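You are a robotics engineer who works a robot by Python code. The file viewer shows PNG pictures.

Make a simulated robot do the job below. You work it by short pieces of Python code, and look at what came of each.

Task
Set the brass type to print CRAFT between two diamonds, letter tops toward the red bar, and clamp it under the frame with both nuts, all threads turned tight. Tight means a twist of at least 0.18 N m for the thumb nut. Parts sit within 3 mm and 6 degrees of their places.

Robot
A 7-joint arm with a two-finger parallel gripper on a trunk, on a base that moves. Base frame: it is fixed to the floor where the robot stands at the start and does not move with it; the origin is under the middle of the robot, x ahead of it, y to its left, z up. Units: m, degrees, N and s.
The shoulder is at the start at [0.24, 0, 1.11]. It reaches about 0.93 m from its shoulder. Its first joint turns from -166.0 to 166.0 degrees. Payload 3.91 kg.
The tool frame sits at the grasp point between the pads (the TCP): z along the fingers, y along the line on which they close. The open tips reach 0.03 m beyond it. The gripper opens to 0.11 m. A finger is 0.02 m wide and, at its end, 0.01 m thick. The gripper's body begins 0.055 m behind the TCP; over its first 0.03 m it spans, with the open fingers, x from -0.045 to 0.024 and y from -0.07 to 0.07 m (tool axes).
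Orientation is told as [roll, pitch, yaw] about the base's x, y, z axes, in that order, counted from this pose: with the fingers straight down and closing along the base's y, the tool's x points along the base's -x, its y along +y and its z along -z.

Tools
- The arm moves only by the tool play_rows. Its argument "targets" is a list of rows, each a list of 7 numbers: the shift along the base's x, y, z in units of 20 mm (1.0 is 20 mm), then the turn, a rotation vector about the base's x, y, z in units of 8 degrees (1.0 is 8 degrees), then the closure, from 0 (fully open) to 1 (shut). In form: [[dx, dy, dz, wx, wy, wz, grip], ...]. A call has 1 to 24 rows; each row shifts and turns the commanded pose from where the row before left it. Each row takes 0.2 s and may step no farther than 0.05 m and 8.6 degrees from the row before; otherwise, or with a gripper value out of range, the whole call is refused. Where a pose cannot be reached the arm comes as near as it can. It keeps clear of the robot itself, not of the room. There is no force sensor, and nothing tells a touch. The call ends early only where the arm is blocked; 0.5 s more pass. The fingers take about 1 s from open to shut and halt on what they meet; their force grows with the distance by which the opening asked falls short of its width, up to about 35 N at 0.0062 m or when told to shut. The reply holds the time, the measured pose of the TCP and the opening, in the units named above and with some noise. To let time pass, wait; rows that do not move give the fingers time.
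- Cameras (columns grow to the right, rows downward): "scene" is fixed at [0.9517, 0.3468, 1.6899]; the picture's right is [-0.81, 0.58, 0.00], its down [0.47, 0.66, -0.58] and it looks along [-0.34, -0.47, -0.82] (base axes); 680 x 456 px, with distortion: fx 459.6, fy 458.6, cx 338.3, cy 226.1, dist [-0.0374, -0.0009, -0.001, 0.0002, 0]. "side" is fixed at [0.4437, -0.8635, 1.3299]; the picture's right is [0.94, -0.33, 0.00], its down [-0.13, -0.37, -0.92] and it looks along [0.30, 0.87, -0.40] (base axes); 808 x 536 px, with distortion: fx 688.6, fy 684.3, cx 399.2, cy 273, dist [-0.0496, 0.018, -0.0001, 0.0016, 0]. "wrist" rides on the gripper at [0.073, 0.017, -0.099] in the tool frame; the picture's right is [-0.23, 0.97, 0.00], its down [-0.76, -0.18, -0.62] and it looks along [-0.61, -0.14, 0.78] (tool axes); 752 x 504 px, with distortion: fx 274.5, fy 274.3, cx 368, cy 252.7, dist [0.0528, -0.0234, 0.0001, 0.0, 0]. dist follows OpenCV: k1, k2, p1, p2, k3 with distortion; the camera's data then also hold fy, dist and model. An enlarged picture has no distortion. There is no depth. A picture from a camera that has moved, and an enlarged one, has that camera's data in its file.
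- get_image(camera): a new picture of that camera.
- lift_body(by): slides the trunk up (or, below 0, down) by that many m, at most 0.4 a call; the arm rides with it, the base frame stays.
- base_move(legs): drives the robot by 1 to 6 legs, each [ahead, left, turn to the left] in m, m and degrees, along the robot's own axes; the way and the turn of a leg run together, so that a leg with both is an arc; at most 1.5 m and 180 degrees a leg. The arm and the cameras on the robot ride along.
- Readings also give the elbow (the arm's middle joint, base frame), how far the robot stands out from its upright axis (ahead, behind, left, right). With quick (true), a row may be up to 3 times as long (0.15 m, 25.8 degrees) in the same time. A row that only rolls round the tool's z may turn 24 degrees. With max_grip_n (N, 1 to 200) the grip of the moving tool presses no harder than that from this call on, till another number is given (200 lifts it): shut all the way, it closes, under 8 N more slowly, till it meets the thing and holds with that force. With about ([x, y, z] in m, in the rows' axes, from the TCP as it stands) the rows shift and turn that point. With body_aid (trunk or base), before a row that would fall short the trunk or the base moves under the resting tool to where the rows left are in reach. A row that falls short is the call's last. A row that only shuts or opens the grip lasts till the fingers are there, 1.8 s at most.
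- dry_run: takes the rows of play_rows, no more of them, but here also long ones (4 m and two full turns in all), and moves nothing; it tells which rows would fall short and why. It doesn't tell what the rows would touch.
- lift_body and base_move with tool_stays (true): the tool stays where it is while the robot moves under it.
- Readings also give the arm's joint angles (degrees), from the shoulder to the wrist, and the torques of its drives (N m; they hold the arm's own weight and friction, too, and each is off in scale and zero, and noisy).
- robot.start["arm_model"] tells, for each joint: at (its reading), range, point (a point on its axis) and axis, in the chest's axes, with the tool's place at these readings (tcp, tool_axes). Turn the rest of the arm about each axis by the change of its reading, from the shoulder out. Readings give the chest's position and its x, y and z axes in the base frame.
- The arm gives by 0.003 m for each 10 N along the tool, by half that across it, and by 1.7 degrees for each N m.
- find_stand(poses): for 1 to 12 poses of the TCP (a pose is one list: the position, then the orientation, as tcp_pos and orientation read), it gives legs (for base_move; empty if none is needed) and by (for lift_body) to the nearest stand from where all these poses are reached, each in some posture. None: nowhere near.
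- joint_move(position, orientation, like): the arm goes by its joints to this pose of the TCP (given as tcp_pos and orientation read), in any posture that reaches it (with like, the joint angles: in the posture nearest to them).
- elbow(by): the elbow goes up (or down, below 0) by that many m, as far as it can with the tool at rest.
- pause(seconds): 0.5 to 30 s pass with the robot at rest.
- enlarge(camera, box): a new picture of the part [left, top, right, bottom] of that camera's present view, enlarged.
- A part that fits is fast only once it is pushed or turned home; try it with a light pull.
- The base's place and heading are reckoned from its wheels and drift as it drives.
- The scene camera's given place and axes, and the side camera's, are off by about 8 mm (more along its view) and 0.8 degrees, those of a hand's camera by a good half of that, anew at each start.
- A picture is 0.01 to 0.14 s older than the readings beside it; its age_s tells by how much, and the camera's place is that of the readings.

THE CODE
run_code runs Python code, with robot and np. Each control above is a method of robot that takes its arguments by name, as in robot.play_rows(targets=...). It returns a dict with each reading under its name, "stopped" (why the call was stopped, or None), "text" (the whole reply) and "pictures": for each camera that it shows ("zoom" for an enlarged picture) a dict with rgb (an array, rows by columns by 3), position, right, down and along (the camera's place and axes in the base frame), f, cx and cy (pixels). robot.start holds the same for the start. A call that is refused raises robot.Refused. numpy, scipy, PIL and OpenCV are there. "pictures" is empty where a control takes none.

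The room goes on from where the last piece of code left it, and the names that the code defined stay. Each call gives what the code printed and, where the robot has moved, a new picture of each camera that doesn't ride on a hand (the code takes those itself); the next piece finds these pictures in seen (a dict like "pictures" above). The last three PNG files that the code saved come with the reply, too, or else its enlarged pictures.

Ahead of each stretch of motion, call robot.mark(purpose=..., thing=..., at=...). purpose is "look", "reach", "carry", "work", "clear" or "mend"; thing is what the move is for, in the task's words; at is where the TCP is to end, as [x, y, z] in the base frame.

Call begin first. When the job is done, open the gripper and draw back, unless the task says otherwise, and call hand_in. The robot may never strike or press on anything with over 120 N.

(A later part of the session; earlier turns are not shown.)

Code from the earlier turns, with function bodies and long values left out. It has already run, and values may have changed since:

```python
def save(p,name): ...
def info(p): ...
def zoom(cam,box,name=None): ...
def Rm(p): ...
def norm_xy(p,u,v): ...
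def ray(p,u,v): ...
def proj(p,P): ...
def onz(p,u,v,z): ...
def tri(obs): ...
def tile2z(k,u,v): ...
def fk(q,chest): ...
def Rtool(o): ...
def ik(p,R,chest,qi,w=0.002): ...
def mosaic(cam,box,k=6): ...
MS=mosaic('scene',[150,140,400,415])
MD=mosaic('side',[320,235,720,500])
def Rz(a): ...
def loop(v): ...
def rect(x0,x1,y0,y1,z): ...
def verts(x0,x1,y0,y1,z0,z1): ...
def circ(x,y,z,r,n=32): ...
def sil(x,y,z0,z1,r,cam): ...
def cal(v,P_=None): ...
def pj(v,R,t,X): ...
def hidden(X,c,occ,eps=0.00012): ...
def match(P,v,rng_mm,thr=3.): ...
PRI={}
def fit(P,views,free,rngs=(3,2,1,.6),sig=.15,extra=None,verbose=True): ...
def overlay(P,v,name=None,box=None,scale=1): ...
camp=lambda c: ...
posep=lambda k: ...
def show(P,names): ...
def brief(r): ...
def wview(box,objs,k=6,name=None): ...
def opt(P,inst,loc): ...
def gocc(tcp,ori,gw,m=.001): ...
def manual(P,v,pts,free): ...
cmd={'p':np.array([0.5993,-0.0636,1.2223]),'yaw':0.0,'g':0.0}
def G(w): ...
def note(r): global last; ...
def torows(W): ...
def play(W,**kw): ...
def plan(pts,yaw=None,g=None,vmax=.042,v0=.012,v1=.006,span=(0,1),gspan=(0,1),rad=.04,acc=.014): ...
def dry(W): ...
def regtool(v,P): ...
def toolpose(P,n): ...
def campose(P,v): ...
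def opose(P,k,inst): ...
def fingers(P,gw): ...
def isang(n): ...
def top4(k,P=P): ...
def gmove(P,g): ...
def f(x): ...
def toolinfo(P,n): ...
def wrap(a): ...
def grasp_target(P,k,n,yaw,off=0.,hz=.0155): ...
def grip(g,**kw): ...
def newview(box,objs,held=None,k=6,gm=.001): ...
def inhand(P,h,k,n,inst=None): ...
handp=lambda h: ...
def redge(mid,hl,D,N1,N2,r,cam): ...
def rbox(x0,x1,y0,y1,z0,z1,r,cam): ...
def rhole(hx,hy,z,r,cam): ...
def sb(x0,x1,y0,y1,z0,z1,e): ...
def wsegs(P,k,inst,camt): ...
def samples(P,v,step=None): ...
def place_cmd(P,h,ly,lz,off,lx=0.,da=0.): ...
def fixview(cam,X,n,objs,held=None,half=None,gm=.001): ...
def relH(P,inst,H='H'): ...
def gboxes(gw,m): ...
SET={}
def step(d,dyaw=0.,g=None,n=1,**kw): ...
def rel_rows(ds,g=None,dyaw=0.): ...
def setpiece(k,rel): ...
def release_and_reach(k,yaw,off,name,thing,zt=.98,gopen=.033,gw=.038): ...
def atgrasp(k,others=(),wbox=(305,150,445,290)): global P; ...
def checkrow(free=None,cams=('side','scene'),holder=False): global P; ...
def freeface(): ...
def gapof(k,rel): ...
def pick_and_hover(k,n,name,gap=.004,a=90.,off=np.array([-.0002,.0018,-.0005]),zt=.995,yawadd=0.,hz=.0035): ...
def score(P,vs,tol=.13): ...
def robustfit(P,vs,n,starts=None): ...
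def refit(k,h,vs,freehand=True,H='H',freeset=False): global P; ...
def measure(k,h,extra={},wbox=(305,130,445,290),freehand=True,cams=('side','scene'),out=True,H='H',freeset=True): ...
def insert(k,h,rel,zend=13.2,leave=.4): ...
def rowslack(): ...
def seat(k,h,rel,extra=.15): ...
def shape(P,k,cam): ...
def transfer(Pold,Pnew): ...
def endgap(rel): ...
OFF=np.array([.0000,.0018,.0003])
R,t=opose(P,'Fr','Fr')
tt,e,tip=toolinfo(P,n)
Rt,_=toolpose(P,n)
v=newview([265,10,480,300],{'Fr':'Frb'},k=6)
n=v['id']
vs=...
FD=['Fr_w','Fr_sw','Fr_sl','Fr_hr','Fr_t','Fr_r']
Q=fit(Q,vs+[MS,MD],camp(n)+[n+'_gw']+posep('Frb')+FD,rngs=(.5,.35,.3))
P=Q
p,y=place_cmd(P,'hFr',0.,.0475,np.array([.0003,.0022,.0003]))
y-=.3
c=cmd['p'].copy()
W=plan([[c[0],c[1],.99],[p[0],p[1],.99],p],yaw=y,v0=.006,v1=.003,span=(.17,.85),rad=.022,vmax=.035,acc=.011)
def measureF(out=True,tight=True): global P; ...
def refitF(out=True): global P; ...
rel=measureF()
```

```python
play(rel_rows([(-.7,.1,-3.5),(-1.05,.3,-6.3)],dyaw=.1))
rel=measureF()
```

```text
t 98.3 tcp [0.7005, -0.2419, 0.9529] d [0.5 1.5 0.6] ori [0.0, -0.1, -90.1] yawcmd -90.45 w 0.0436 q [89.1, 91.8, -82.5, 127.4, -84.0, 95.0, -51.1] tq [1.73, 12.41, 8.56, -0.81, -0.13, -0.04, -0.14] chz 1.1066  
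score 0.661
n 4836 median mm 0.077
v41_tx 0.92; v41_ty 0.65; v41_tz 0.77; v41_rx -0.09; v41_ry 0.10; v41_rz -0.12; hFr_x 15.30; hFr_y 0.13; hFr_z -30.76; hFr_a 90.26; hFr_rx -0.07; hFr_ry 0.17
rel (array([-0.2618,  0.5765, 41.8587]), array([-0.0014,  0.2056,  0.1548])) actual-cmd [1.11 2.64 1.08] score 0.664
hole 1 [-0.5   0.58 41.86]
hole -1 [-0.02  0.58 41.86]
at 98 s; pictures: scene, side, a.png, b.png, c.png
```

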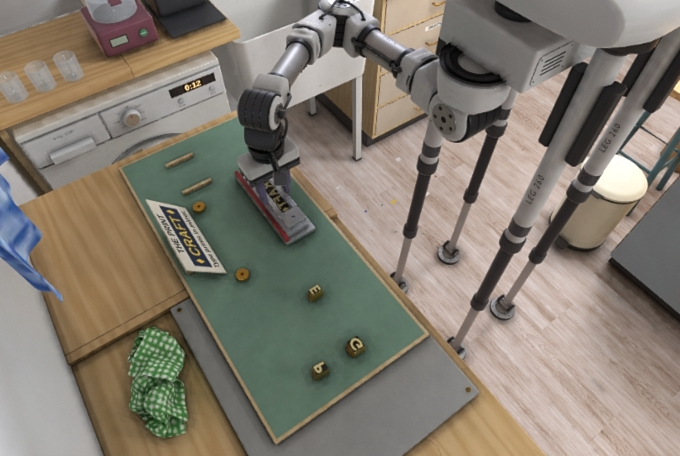

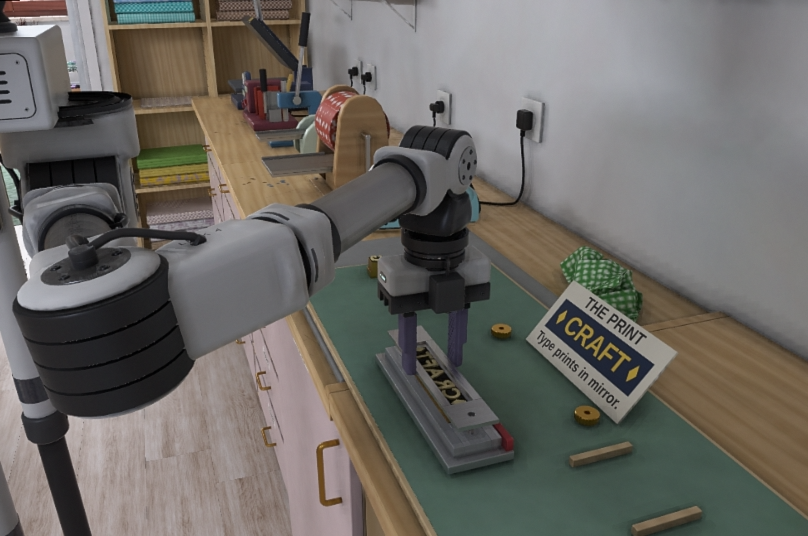

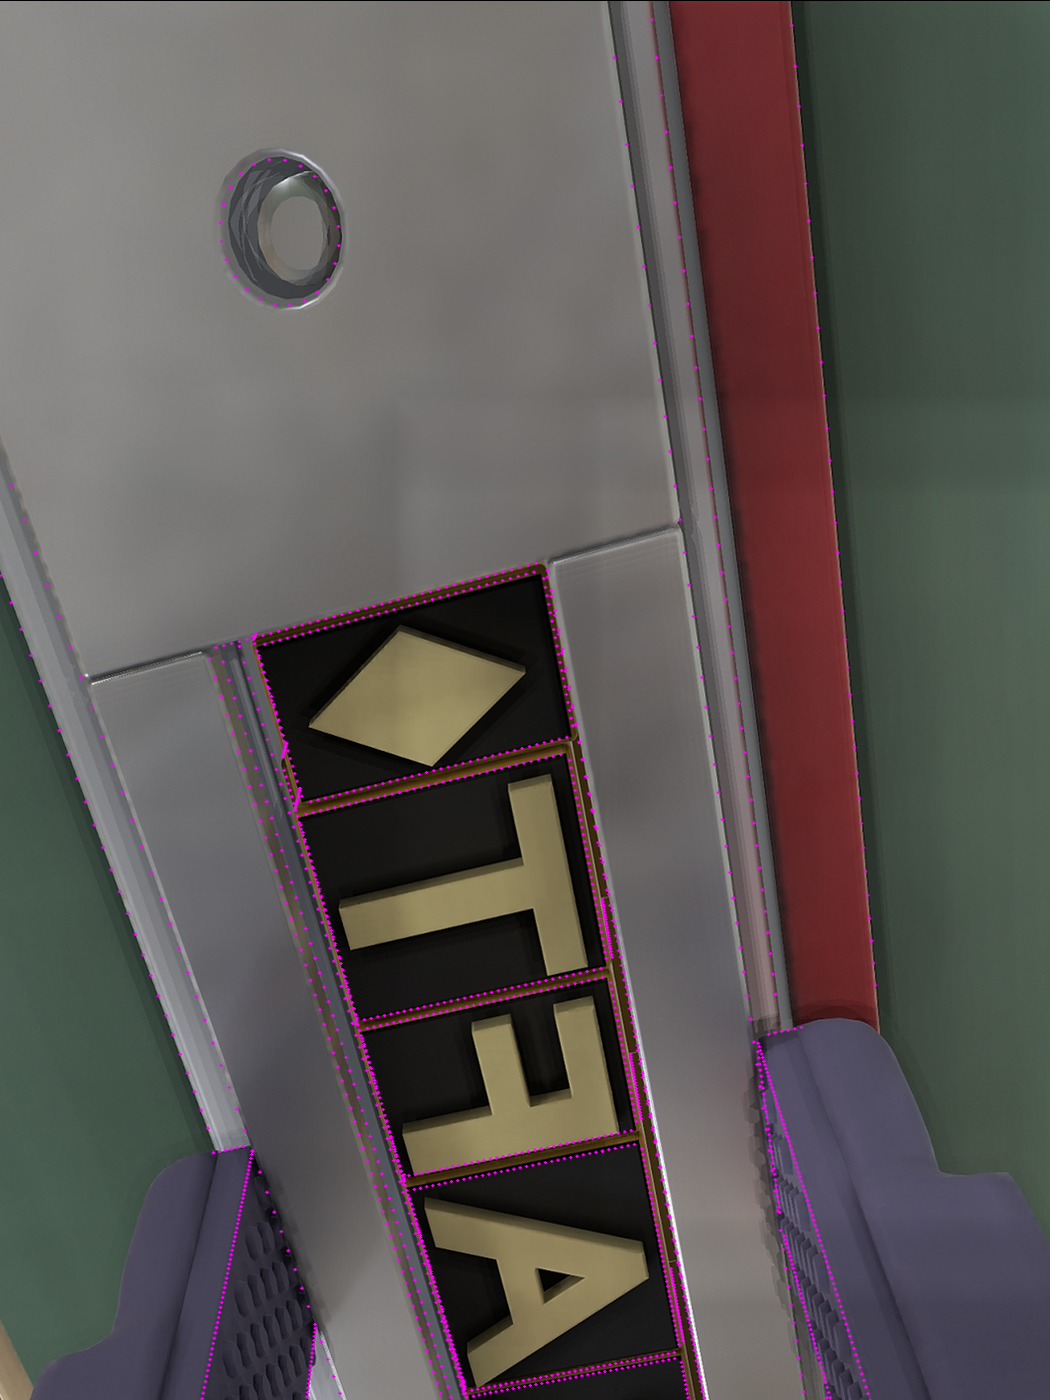

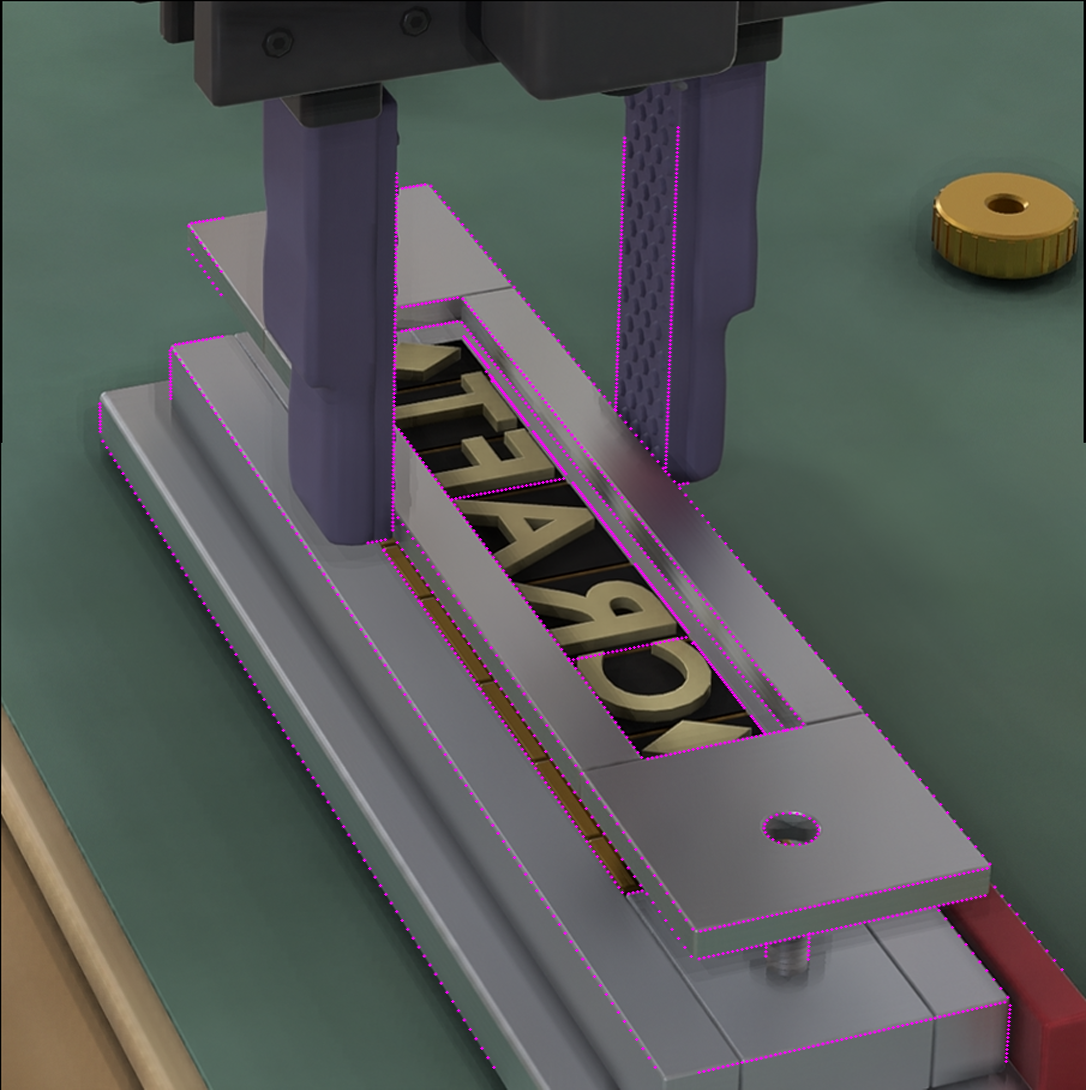

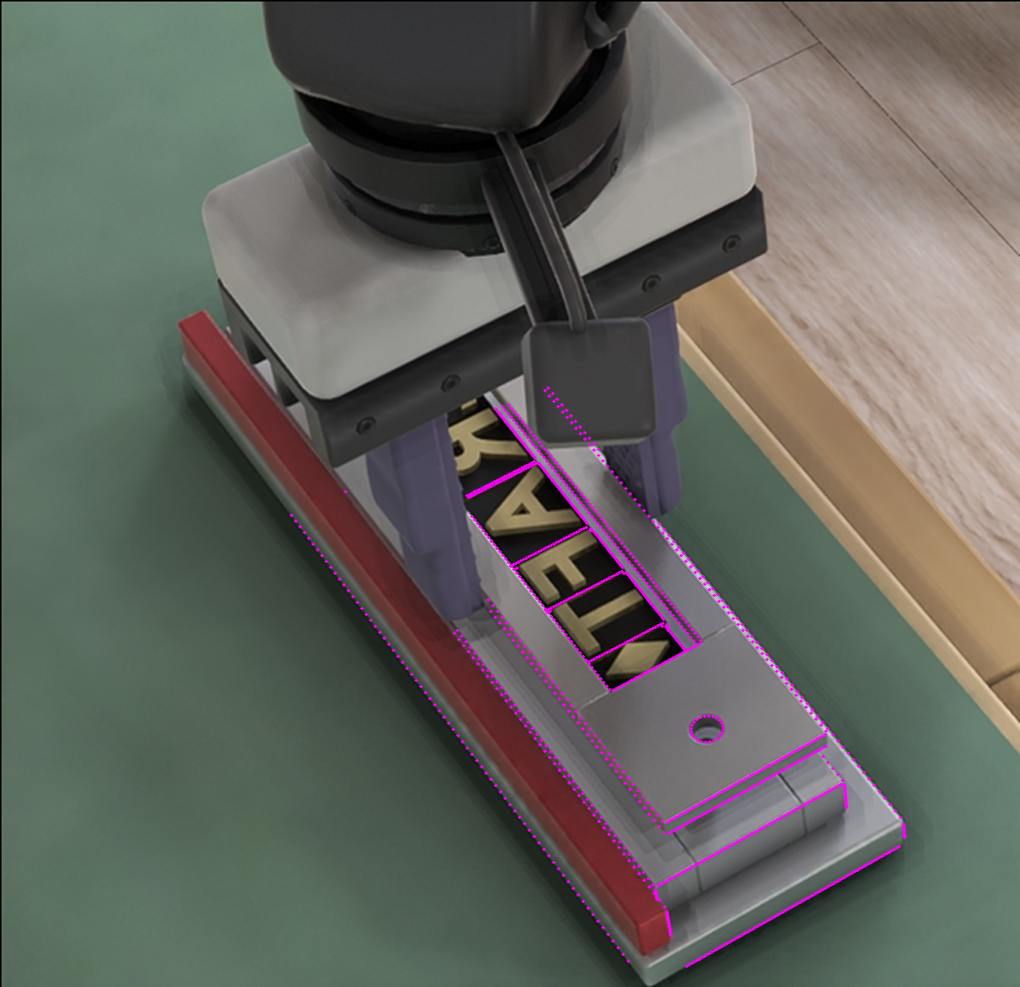

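```python
def clear_report(n):
    Rf,tf=opose(P,None,(n,'hFr')); out={}
    for k,s in SET.items():
        c=np.array([Rf.T@(opt(P,s,(a*P['bd']/2,b*P[k+'_w']/2,P['ph']))-tf) for a in(-1,1) for b in(-1,1)])
        out[k]=(round((c[:,0].min()+P['Fr_sw']/2)*1000,2),round((P['Fr_sw']/2-c[:,0].max())*1000,2))
    print('clear (-x,+x)',{k:tuple(map(float,v)) for k,v in out.items()})
play(rel_rows([(.3,-.5,-.7)],dyaw=-.3))
rel=measureF(out=False); clear_report(measure.vs[0]['id']); overlay(P,measure.vs[0],'a.png',[250,100,950,1100],1.3)
```

```text
t 98.8 tcp [0.7002, -0.242, 0.9523] d [-0.1  1.9  0.7] ori [-0.1, 0.0, -90.6] yawcmd -90.75 w 0.0436 q [89.1, 91.7, -82.6, 127.4, -84.1, 94.9, -50.7] tq [1.15, 12.53, 8.47, -0.99, -0.2, 0.0, -0.04] chz 1.1066  
score 0.642
n 4845 median mm 0.081
v42_tx 0.70; v42_ty 0.60; v42_tz 0.21; v42_rx -0.01; v42_ry -0.01; v42_rz 0.08; hFr_x 15.28; hFr_y 0.12; hFr_z -30.60; hFr_a 90.32; hFr_rx -0.09; hFr_ry 0.10
rel (array([-0.6714,  0.342 , 41.0057]), array([ 0.0656,  0.2   , -0.0939])) actual-cmd [0.48 2.81 0.8 ] score 0.645
hole 1 [-0.53  0.34 41.11]
hole -1 [-0.82  0.34 40.91]
clear (-x,+x) {'D2': (2.1, -0.41), 'T': (1.41, 0.31), 'F': (1.32, 0.43), 'A': (1.33, 0.44), 'R': (1.23, 0.57), 'C': (0.83, 0.89), 'D1': (0.86, 0.88)}
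at 99 s; pictures: scene, side, a.png
```

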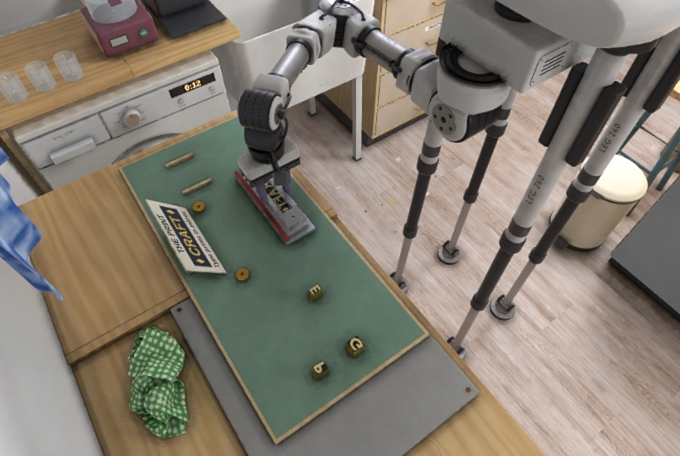

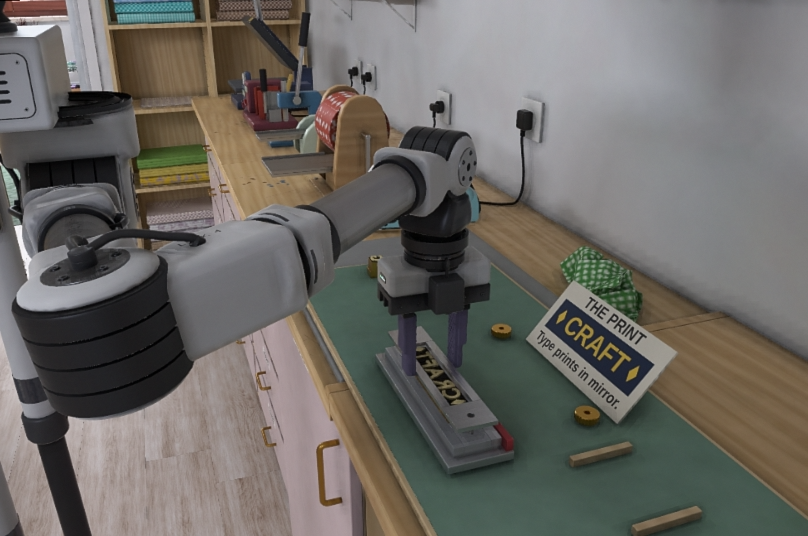

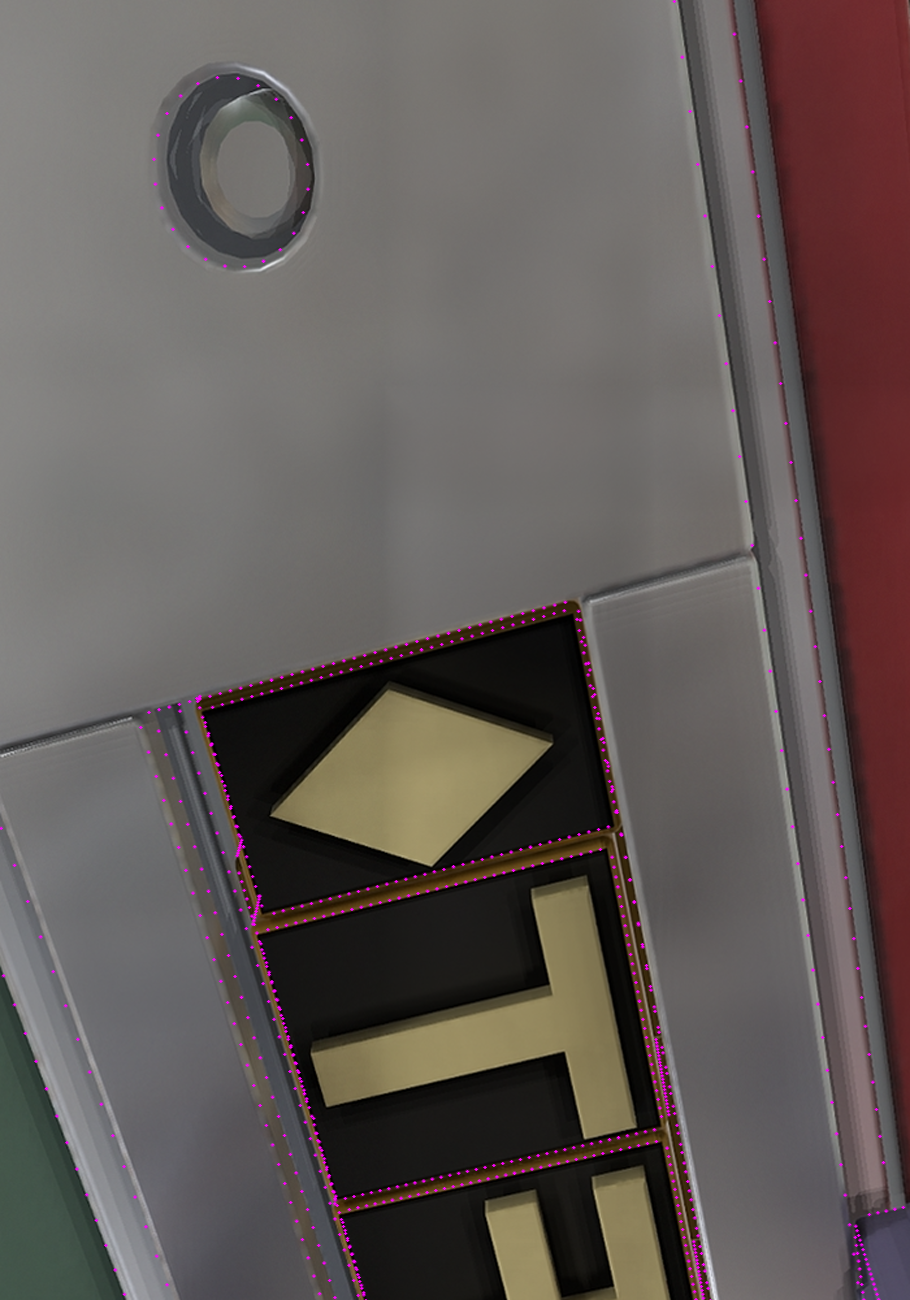

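```python
play(rel_rows([(.8,-.15,-.2)],dyaw=-.1))
rel=measureF(out=False); clear_report(measure.vs[0]['id']); overlay(P,measure.vs[0],'a.png',[250,100,950,1100],1.3)
```

```text
t 99.5 tcp [0.7015, -0.2422, 0.9526] d [0.4 1.8 1.2] ori [-0.1, 0.0, -90.6] yawcmd -90.85 w 0.0436 q [89.0, 91.7, -82.7, 127.2, -84.2, 94.8, -50.8] tq [0.94, 12.29, 8.7, -0.79, -0.21, -0.07, -0.06] chz 1.1066  
score 0.621
n 4792 median mm 0.093
v43_tx 0.55; v43_ty 0.37; v43_tz 0.61; v43_rx -0.19; v43_ry 0.18; v43_rz -0.12; hFr_x 15.25; hFr_y 0.14; hFr_z -30.97; hFr_a 90.29; hFr_rx 0.09; hFr_ry 0.36
rel (array([ 0.3166, -0.2623, 40.6811]), array([ 0.0957,  0.1904, -0.3667])) actual-cmd [0.81 2.45 0.98] score 0.631
hole 1 [ 0.88 -0.26 40.83]
hole -1 [-0.25 -0.26 40.53]
clear (-x,+x) {'D2': (0.8, 0.83), 'T': (0.26, 1.55), 'F': (0.24, 1.57), 'A': (0.3, 1.44), 'R': (0.29, 1.43), 'C': (0.08, 1.73), 'D1': (0.17, 1.63)}
at 99 s; pictures: scene, side, a.png
```

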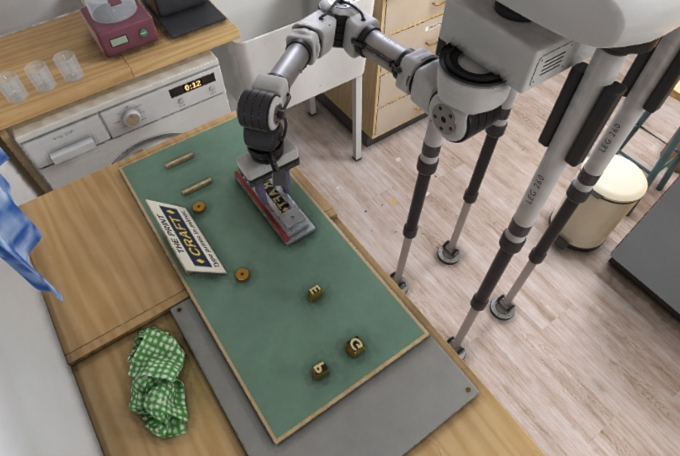

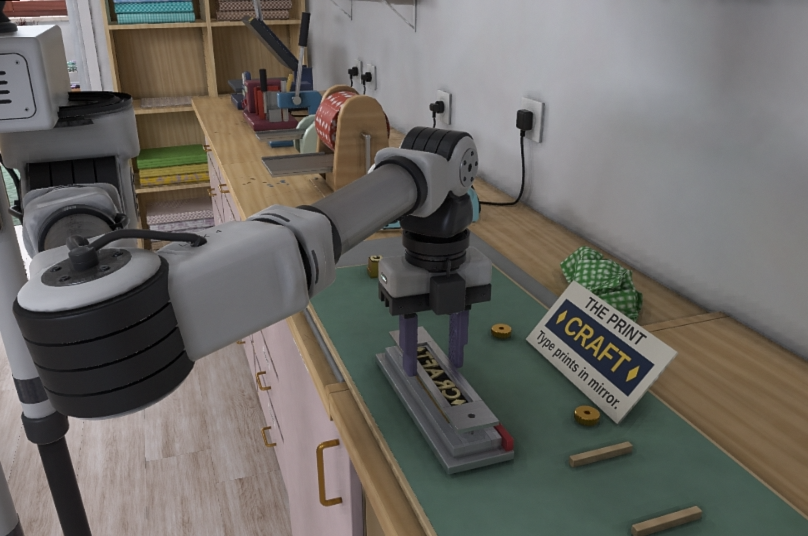

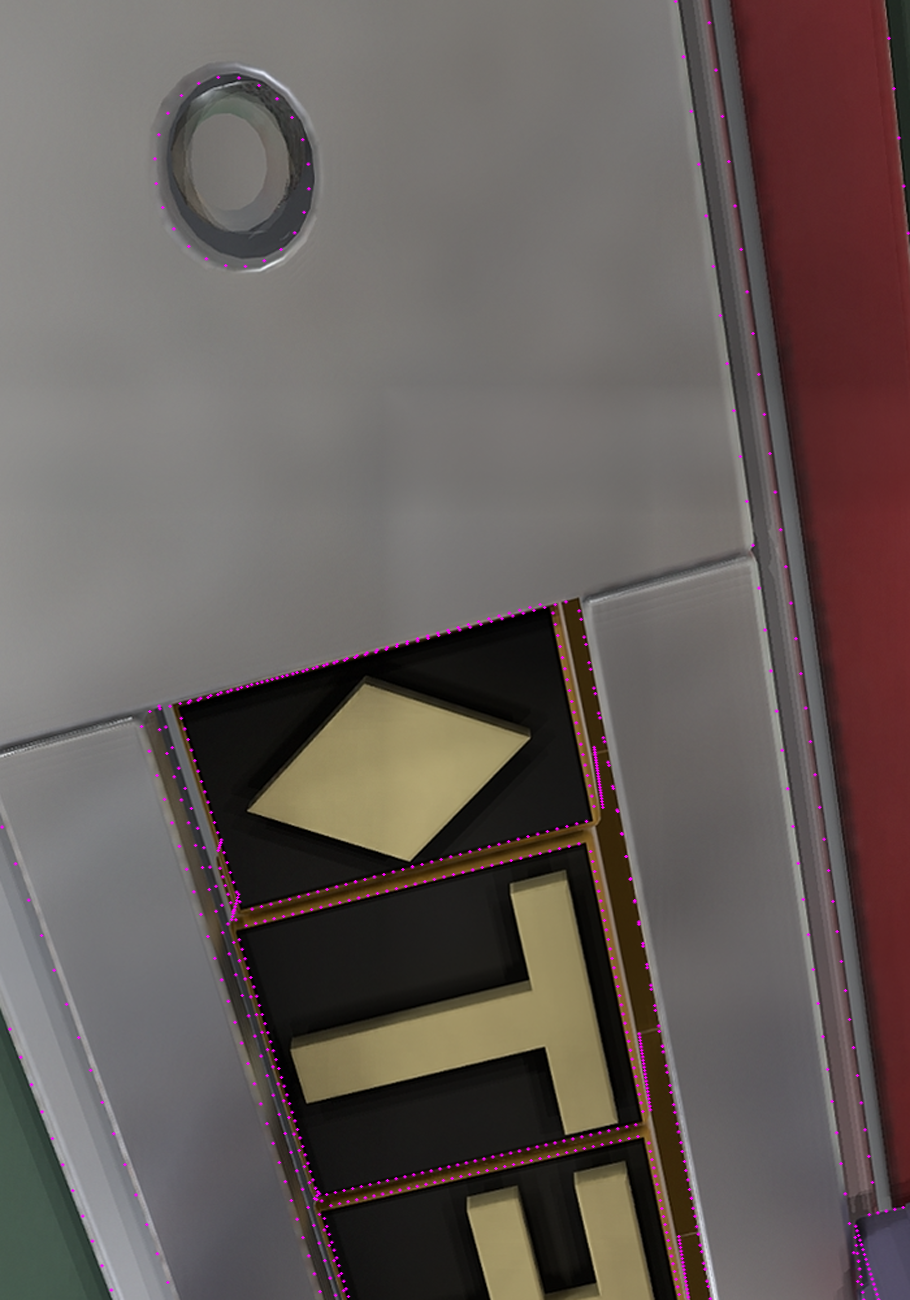

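```python
play(rel_rows([(-.25,.2,-1.0),(-.3,.25,-3.0)]))
rel=measureF(out=False); clear_report(measure.vs[0]['id']); overlay(P,measure.vs[0],'a.png',[250,100,950,1100],1.3); overlay(P,measure.vs[1],'b.png',None,1.2)
```

```text
t 100.1 tcp [0.6997, -0.242, 0.9482] d [-1.1  1.8 -0.2] ori [-0.1, 0.0, -90.6] yawcmd -90.85 w 0.0436 q [89.0, 91.5, -83.1, 127.2, -84.5, 94.7, -50.8] tq [1.18, 12.36, 8.99, -0.91, -0.2, -0.06, -0.08] chz 1.1066  
score 0.617
n 4895 median mm 0.091
v44_tx 1.30; v44_ty -0.21; v44_tz 1.29; v44_rx -0.16; v44_ry 0.12; v44_rz -0.15; hFr_x 15.26; hFr_y 0.15; hFr_z -30.87; hFr_a 90.26; hFr_rx 0.18; hFr_ry 0.30
rel (array([ 0.3234, -0.3837, 37.7826]), array([ 0.0891,  0.0284, -0.34  ])) actual-cmd [1.05 2.07 0.99] score 0.618
hole 1 [ 0.85 -0.39 37.92]
hole -1 [-0.2  -0.38 37.65]
clear (-x,+x) {'D2': (0.82, 0.82), 'T': (0.27, 1.54), 'F': (0.24, 1.57), 'A': (0.29, 1.45), 'R': (0.27, 1.46), 'C': (0.04, 1.76), 'D1': (0.13, 1.66)}
at 100 s; pictures: scene, side, a.png, b.png
```

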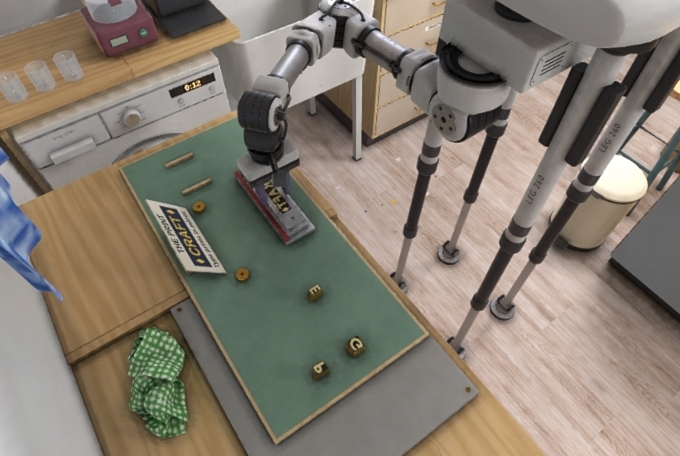

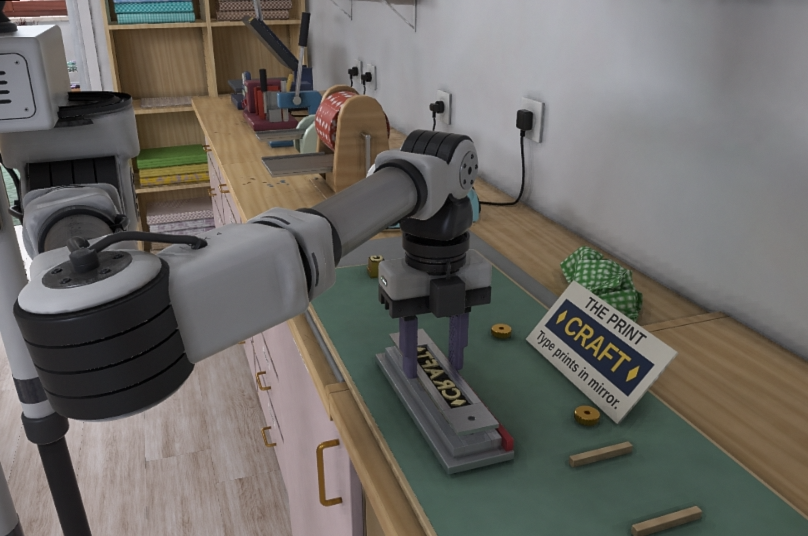

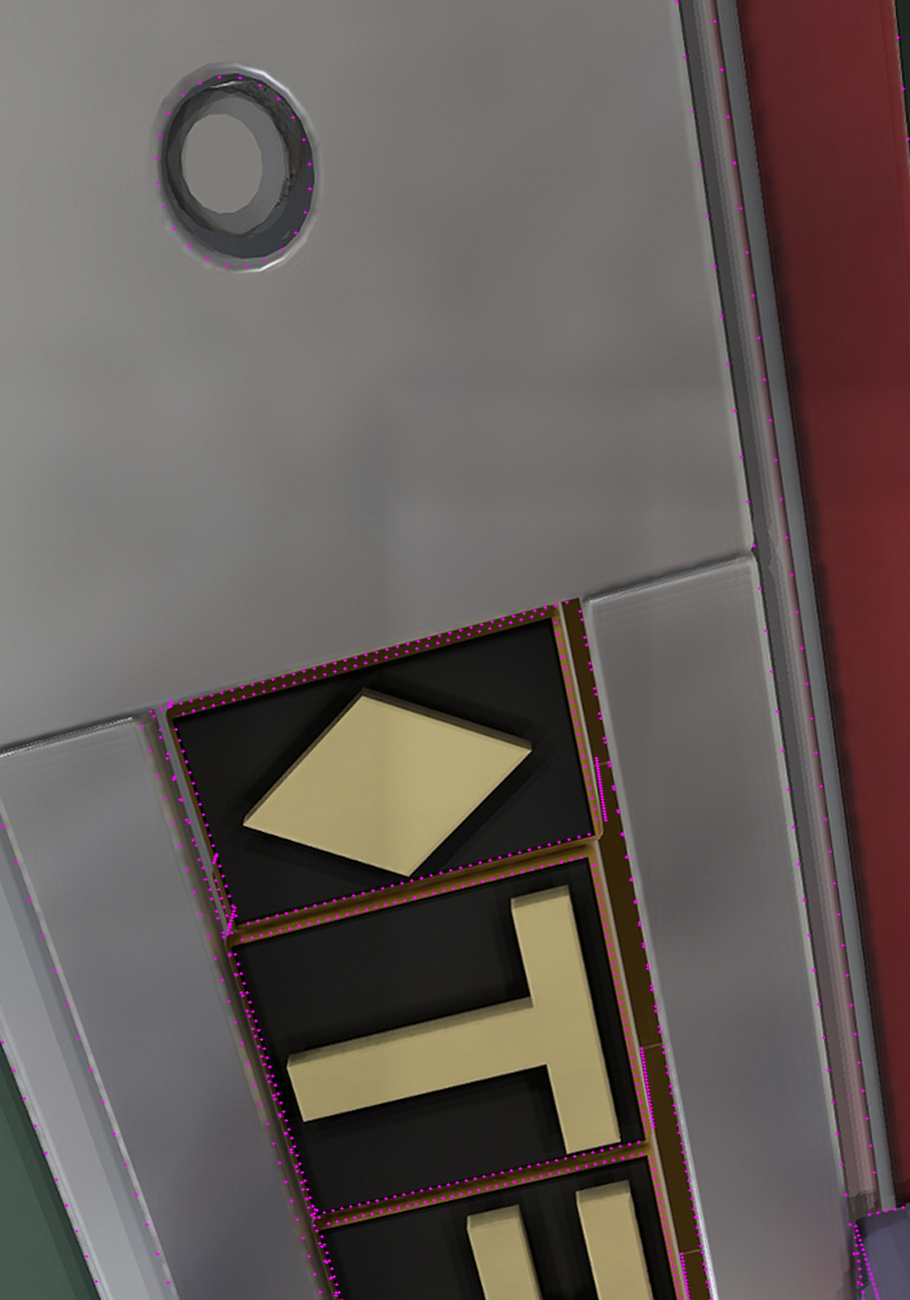

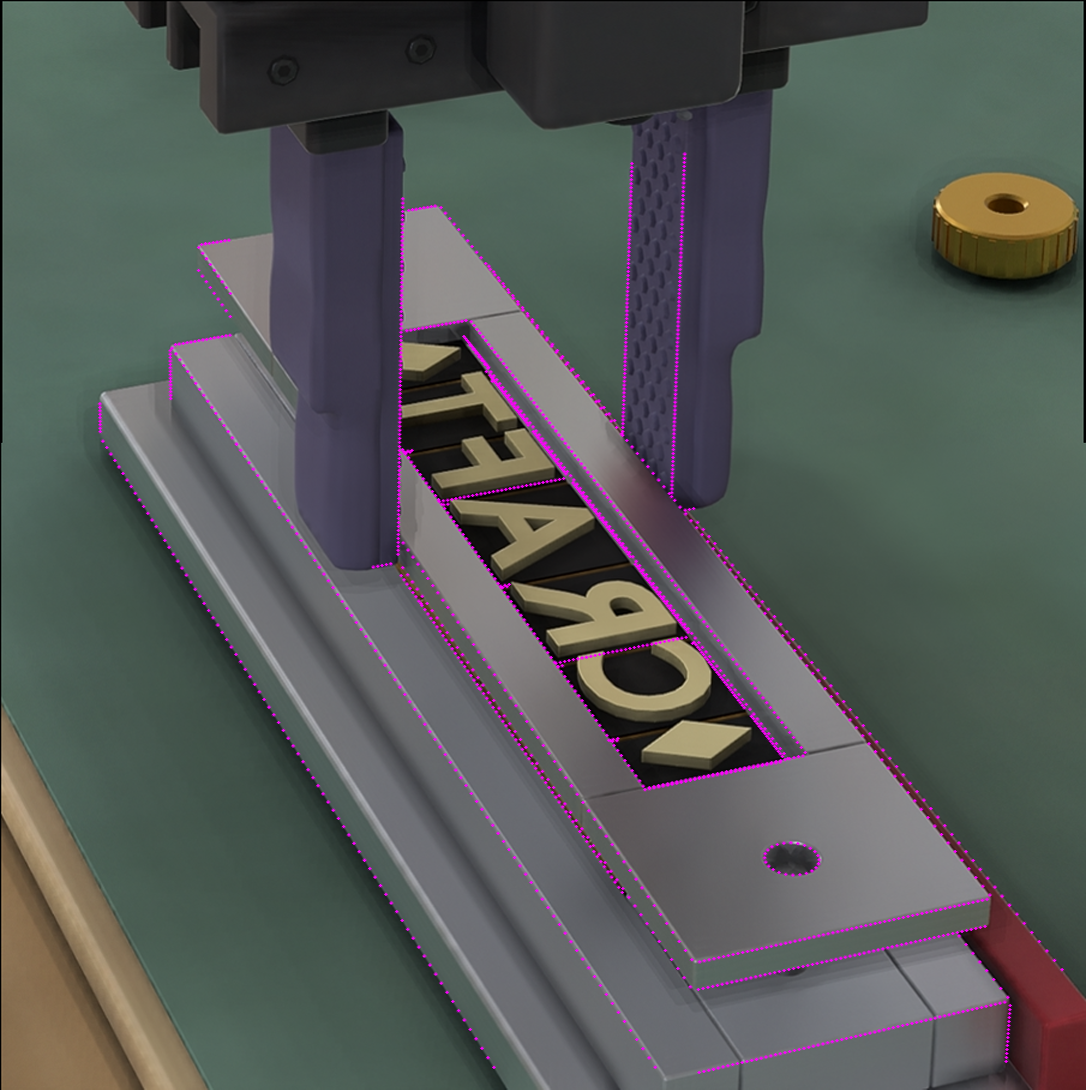

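```python
play(rel_rows([(-.3,.3,-2.5),(-.35,.5,-6.5),(-.35,.6,-10.5),(-.35,.6,-13.2)],dyaw=.15))
rel=measureF(out=False); clear_report(measure.vs[0]['id']); overlay(P,measure.vs[0],'a.png',[150,0,1100,1300]); overlay(P,measure.vs[1],'b.png',None,1.2)
```

```text
t 101.2 tcp [0.7009, -0.2415, 0.937] d [0.4 1.7 1.8] ori [-0.1, 0.0, -90.6] yawcmd -90.7 w 0.0436 q [89.1, 90.8, -84.6, 127.6, -86.0, 93.8, -50.7] tq [1.52, 12.31, 8.77, -0.78, -0.22, 0.0, -0.04] chz 1.1066  
score 0.615
n 4556 median mm 0.088
v45_tx 0.55; v45_ty 0.12; v45_tz 1.02; v45_rx -0.03; v45_ry 0.08; v45_rz -0.11; hFr_x 15.24; hFr_y 0.14; hFr_z -30.61; hFr_a 90.25; hFr_rx 0.06; hFr_ry 0.01
rel (array([-0.0767,  0.3159, 26.2259]), array([ 0.0397,  0.1311, -0.3586])) actual-cmd [1.   2.01 2.45] score 0.615
hole 1 [ 0.47  0.31 26.29]
hole -1 [-0.63  0.32 26.17]
clear (-x,+x) {'D2': (1.17, 0.46), 'T': (0.63, 1.18), 'F': (0.61, 1.2), 'A': (0.66, 1.08), 'R': (0.65, 1.07), 'C': (0.43, 1.38), 'D1': (0.52, 1.27)}
at 101 s; pictures: scene, side, a.png, b.png
```

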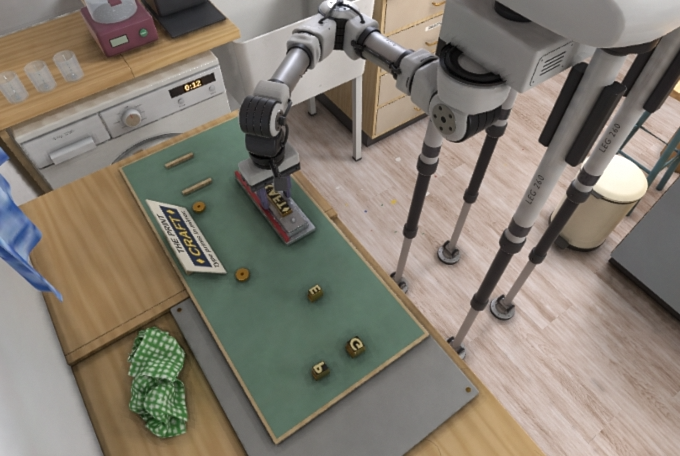

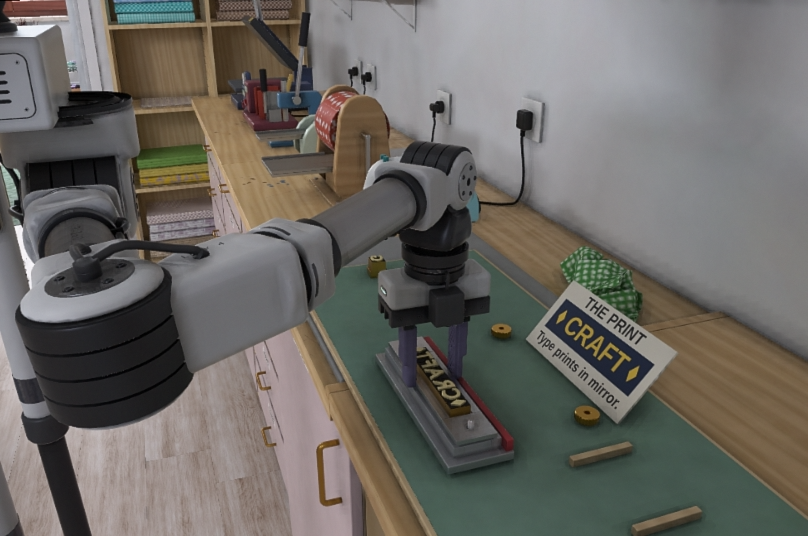

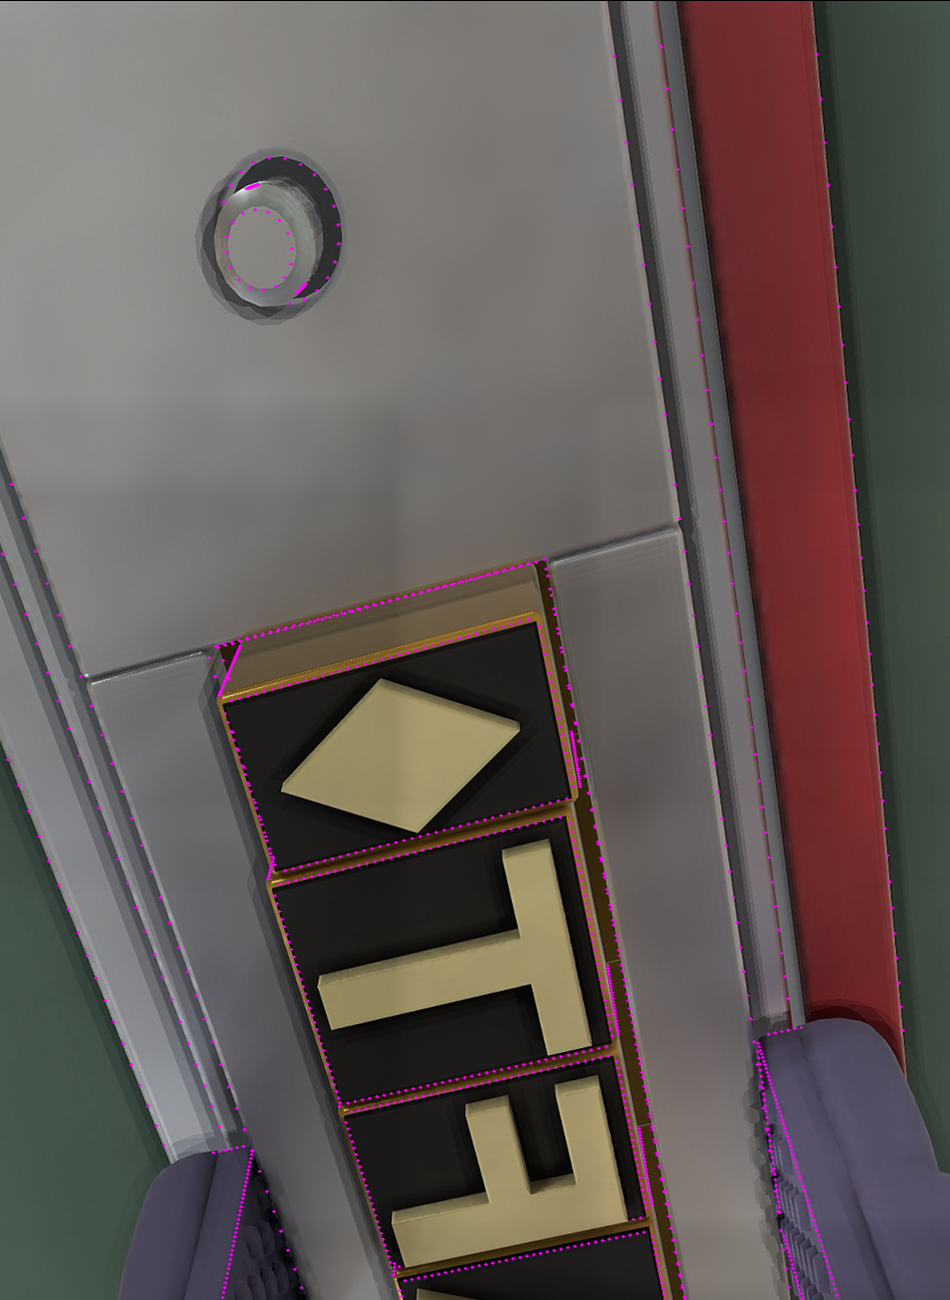

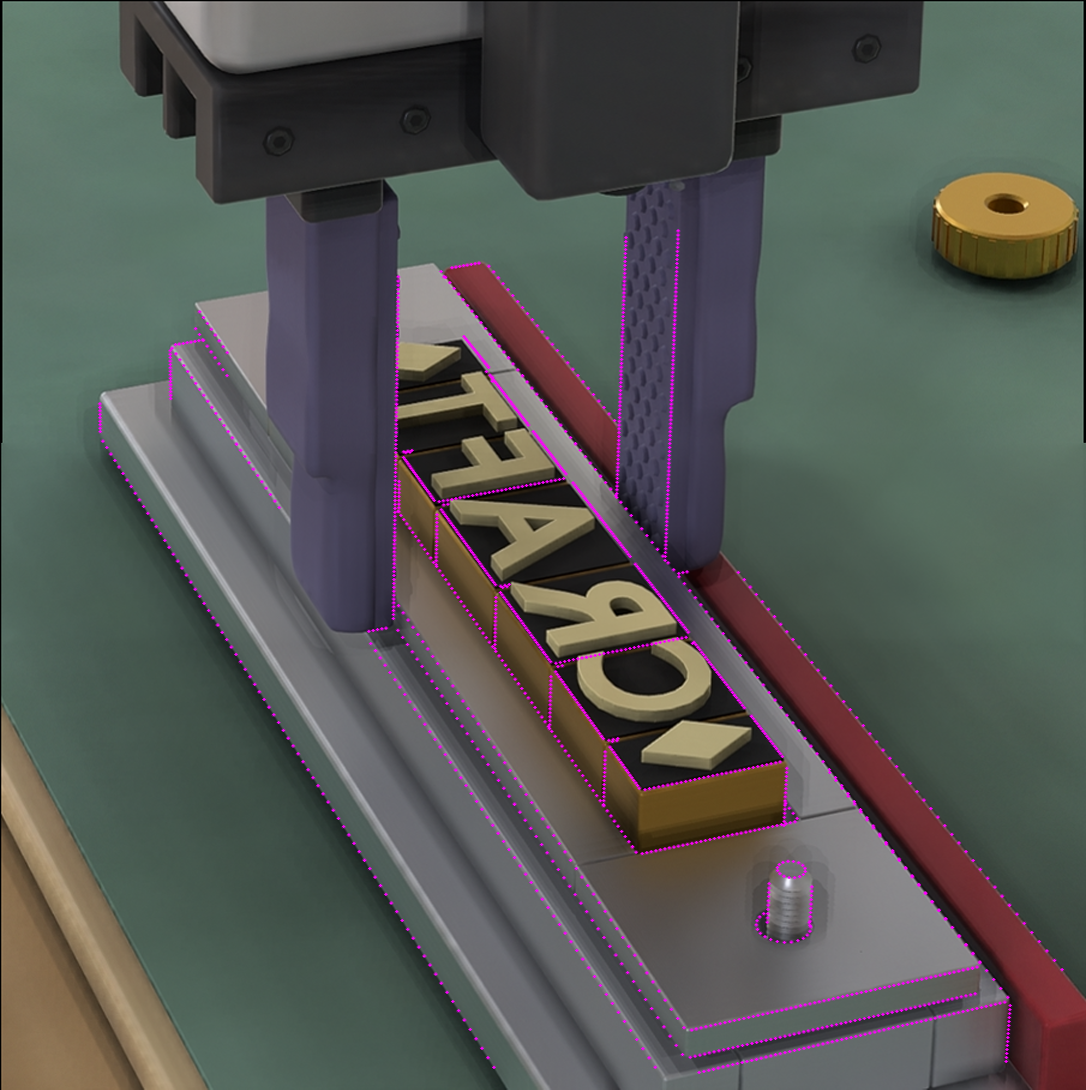

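```python
play(rel_rows([(0,0,-1.7)]))
robot.mark(purpose='clear',thing='frame',at=(cmd['p']+[0,0,.04]).tolist())
grip(G(.054))
OFF=np.array([.0000,.0022,.0010])
p=np.array([P['n2_x'],P['n2_y'],P['zm']+.0055+.030])-OFF; c=cmd['p'].copy()
W=plan([[c[0],c[1],.985],[p[0],p[1],.975],p],yaw=5.,g=G(.040),v0=.008,v1=.003,span=(.14,.8),gspan=(.2,.6),rad=.022); print(len(W),dry(W))
robot.mark(purpose='reach',thing='first nut',at=p.tolist())
play(W)
def atnut(k):
    global P
    v=newview([305,150,445,290],{k:k}); n=v['id']; X=opt(P,k,(0,0,.015))
    vs=[v,fixview('side',X,n,{k:k})]; measure.vs=vs
    P=robustfit(P,vs,n,starts=[(0,0,0),(1,0,.7),(-1,0,.7),(0,1,.7),(0,-1,.7)])
    Rt,tt=toolpose(P,n); tip=tt+Rt@[0,0,.027]; print('pad centre - nut',np.round((tip-opt(P,k,(0,0,0)))*1000,2),'tips z',round((tip[2]-.003-P['zm'])*1000,2),toolinfo(P,n)[1],'actual-cmd',np.round((tt-cmd['p'])*1000,2))
    overlay(P,v,'a.png',None,1.3); overlay(P,vs[1],'b.png',None,1.3); return n
n=atnut('n2')
```

```text
t 101.6 tcp [0.7, -0.2412, 0.9358] d [-0.5  2.   2.3] ori [0.0, 0.0, -90.6] yawcmd -90.7 w 0.0436 q [89.1, 90.7, -84.7, 127.6, -86.2, 93.8, -50.7] tq [1.16, 12.09, 8.02, -0.54, -0.24, -0.16, -0.02] chz 1.1066  
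t 102.4 tcp [0.6996, -0.2412, 0.9357] d [-0.9  2.   2.2] ori [0.2, 0.0, -90.6] yawcmd -90.7 w 0.0535 q [89.3, 90.7, -84.7, 127.8, -86.4, 93.6, -50.7] tq [0.84, 12.14, 7.1, -1.3, -0.11, -0.07, -0.08] chz 1.1067  
17 every row is in reach
t 106.3 tcp [0.8464, -0.1319, 0.9164] d [0.5 2.2 1.1] ori [-0.2, -0.1, 5.0] yawcmd 5.0 w 0.0399 q [59.1, 88.5, -87.0, 106.0, -90.9, 93.3, -138.0] tq [0.74, 14.75, 8.9, -0.33, -0.13, 0.0, -0.06] chz 1.1066  
score 0.701
pad centre - nut [-0.87 -0.24  7.95] tips z 4.95 [-0.189  -0.1327  5.1338] actual-cmd [-0.94  2.05  0.45]
at 106 s; pictures: scene, side, a.png, b.png
```

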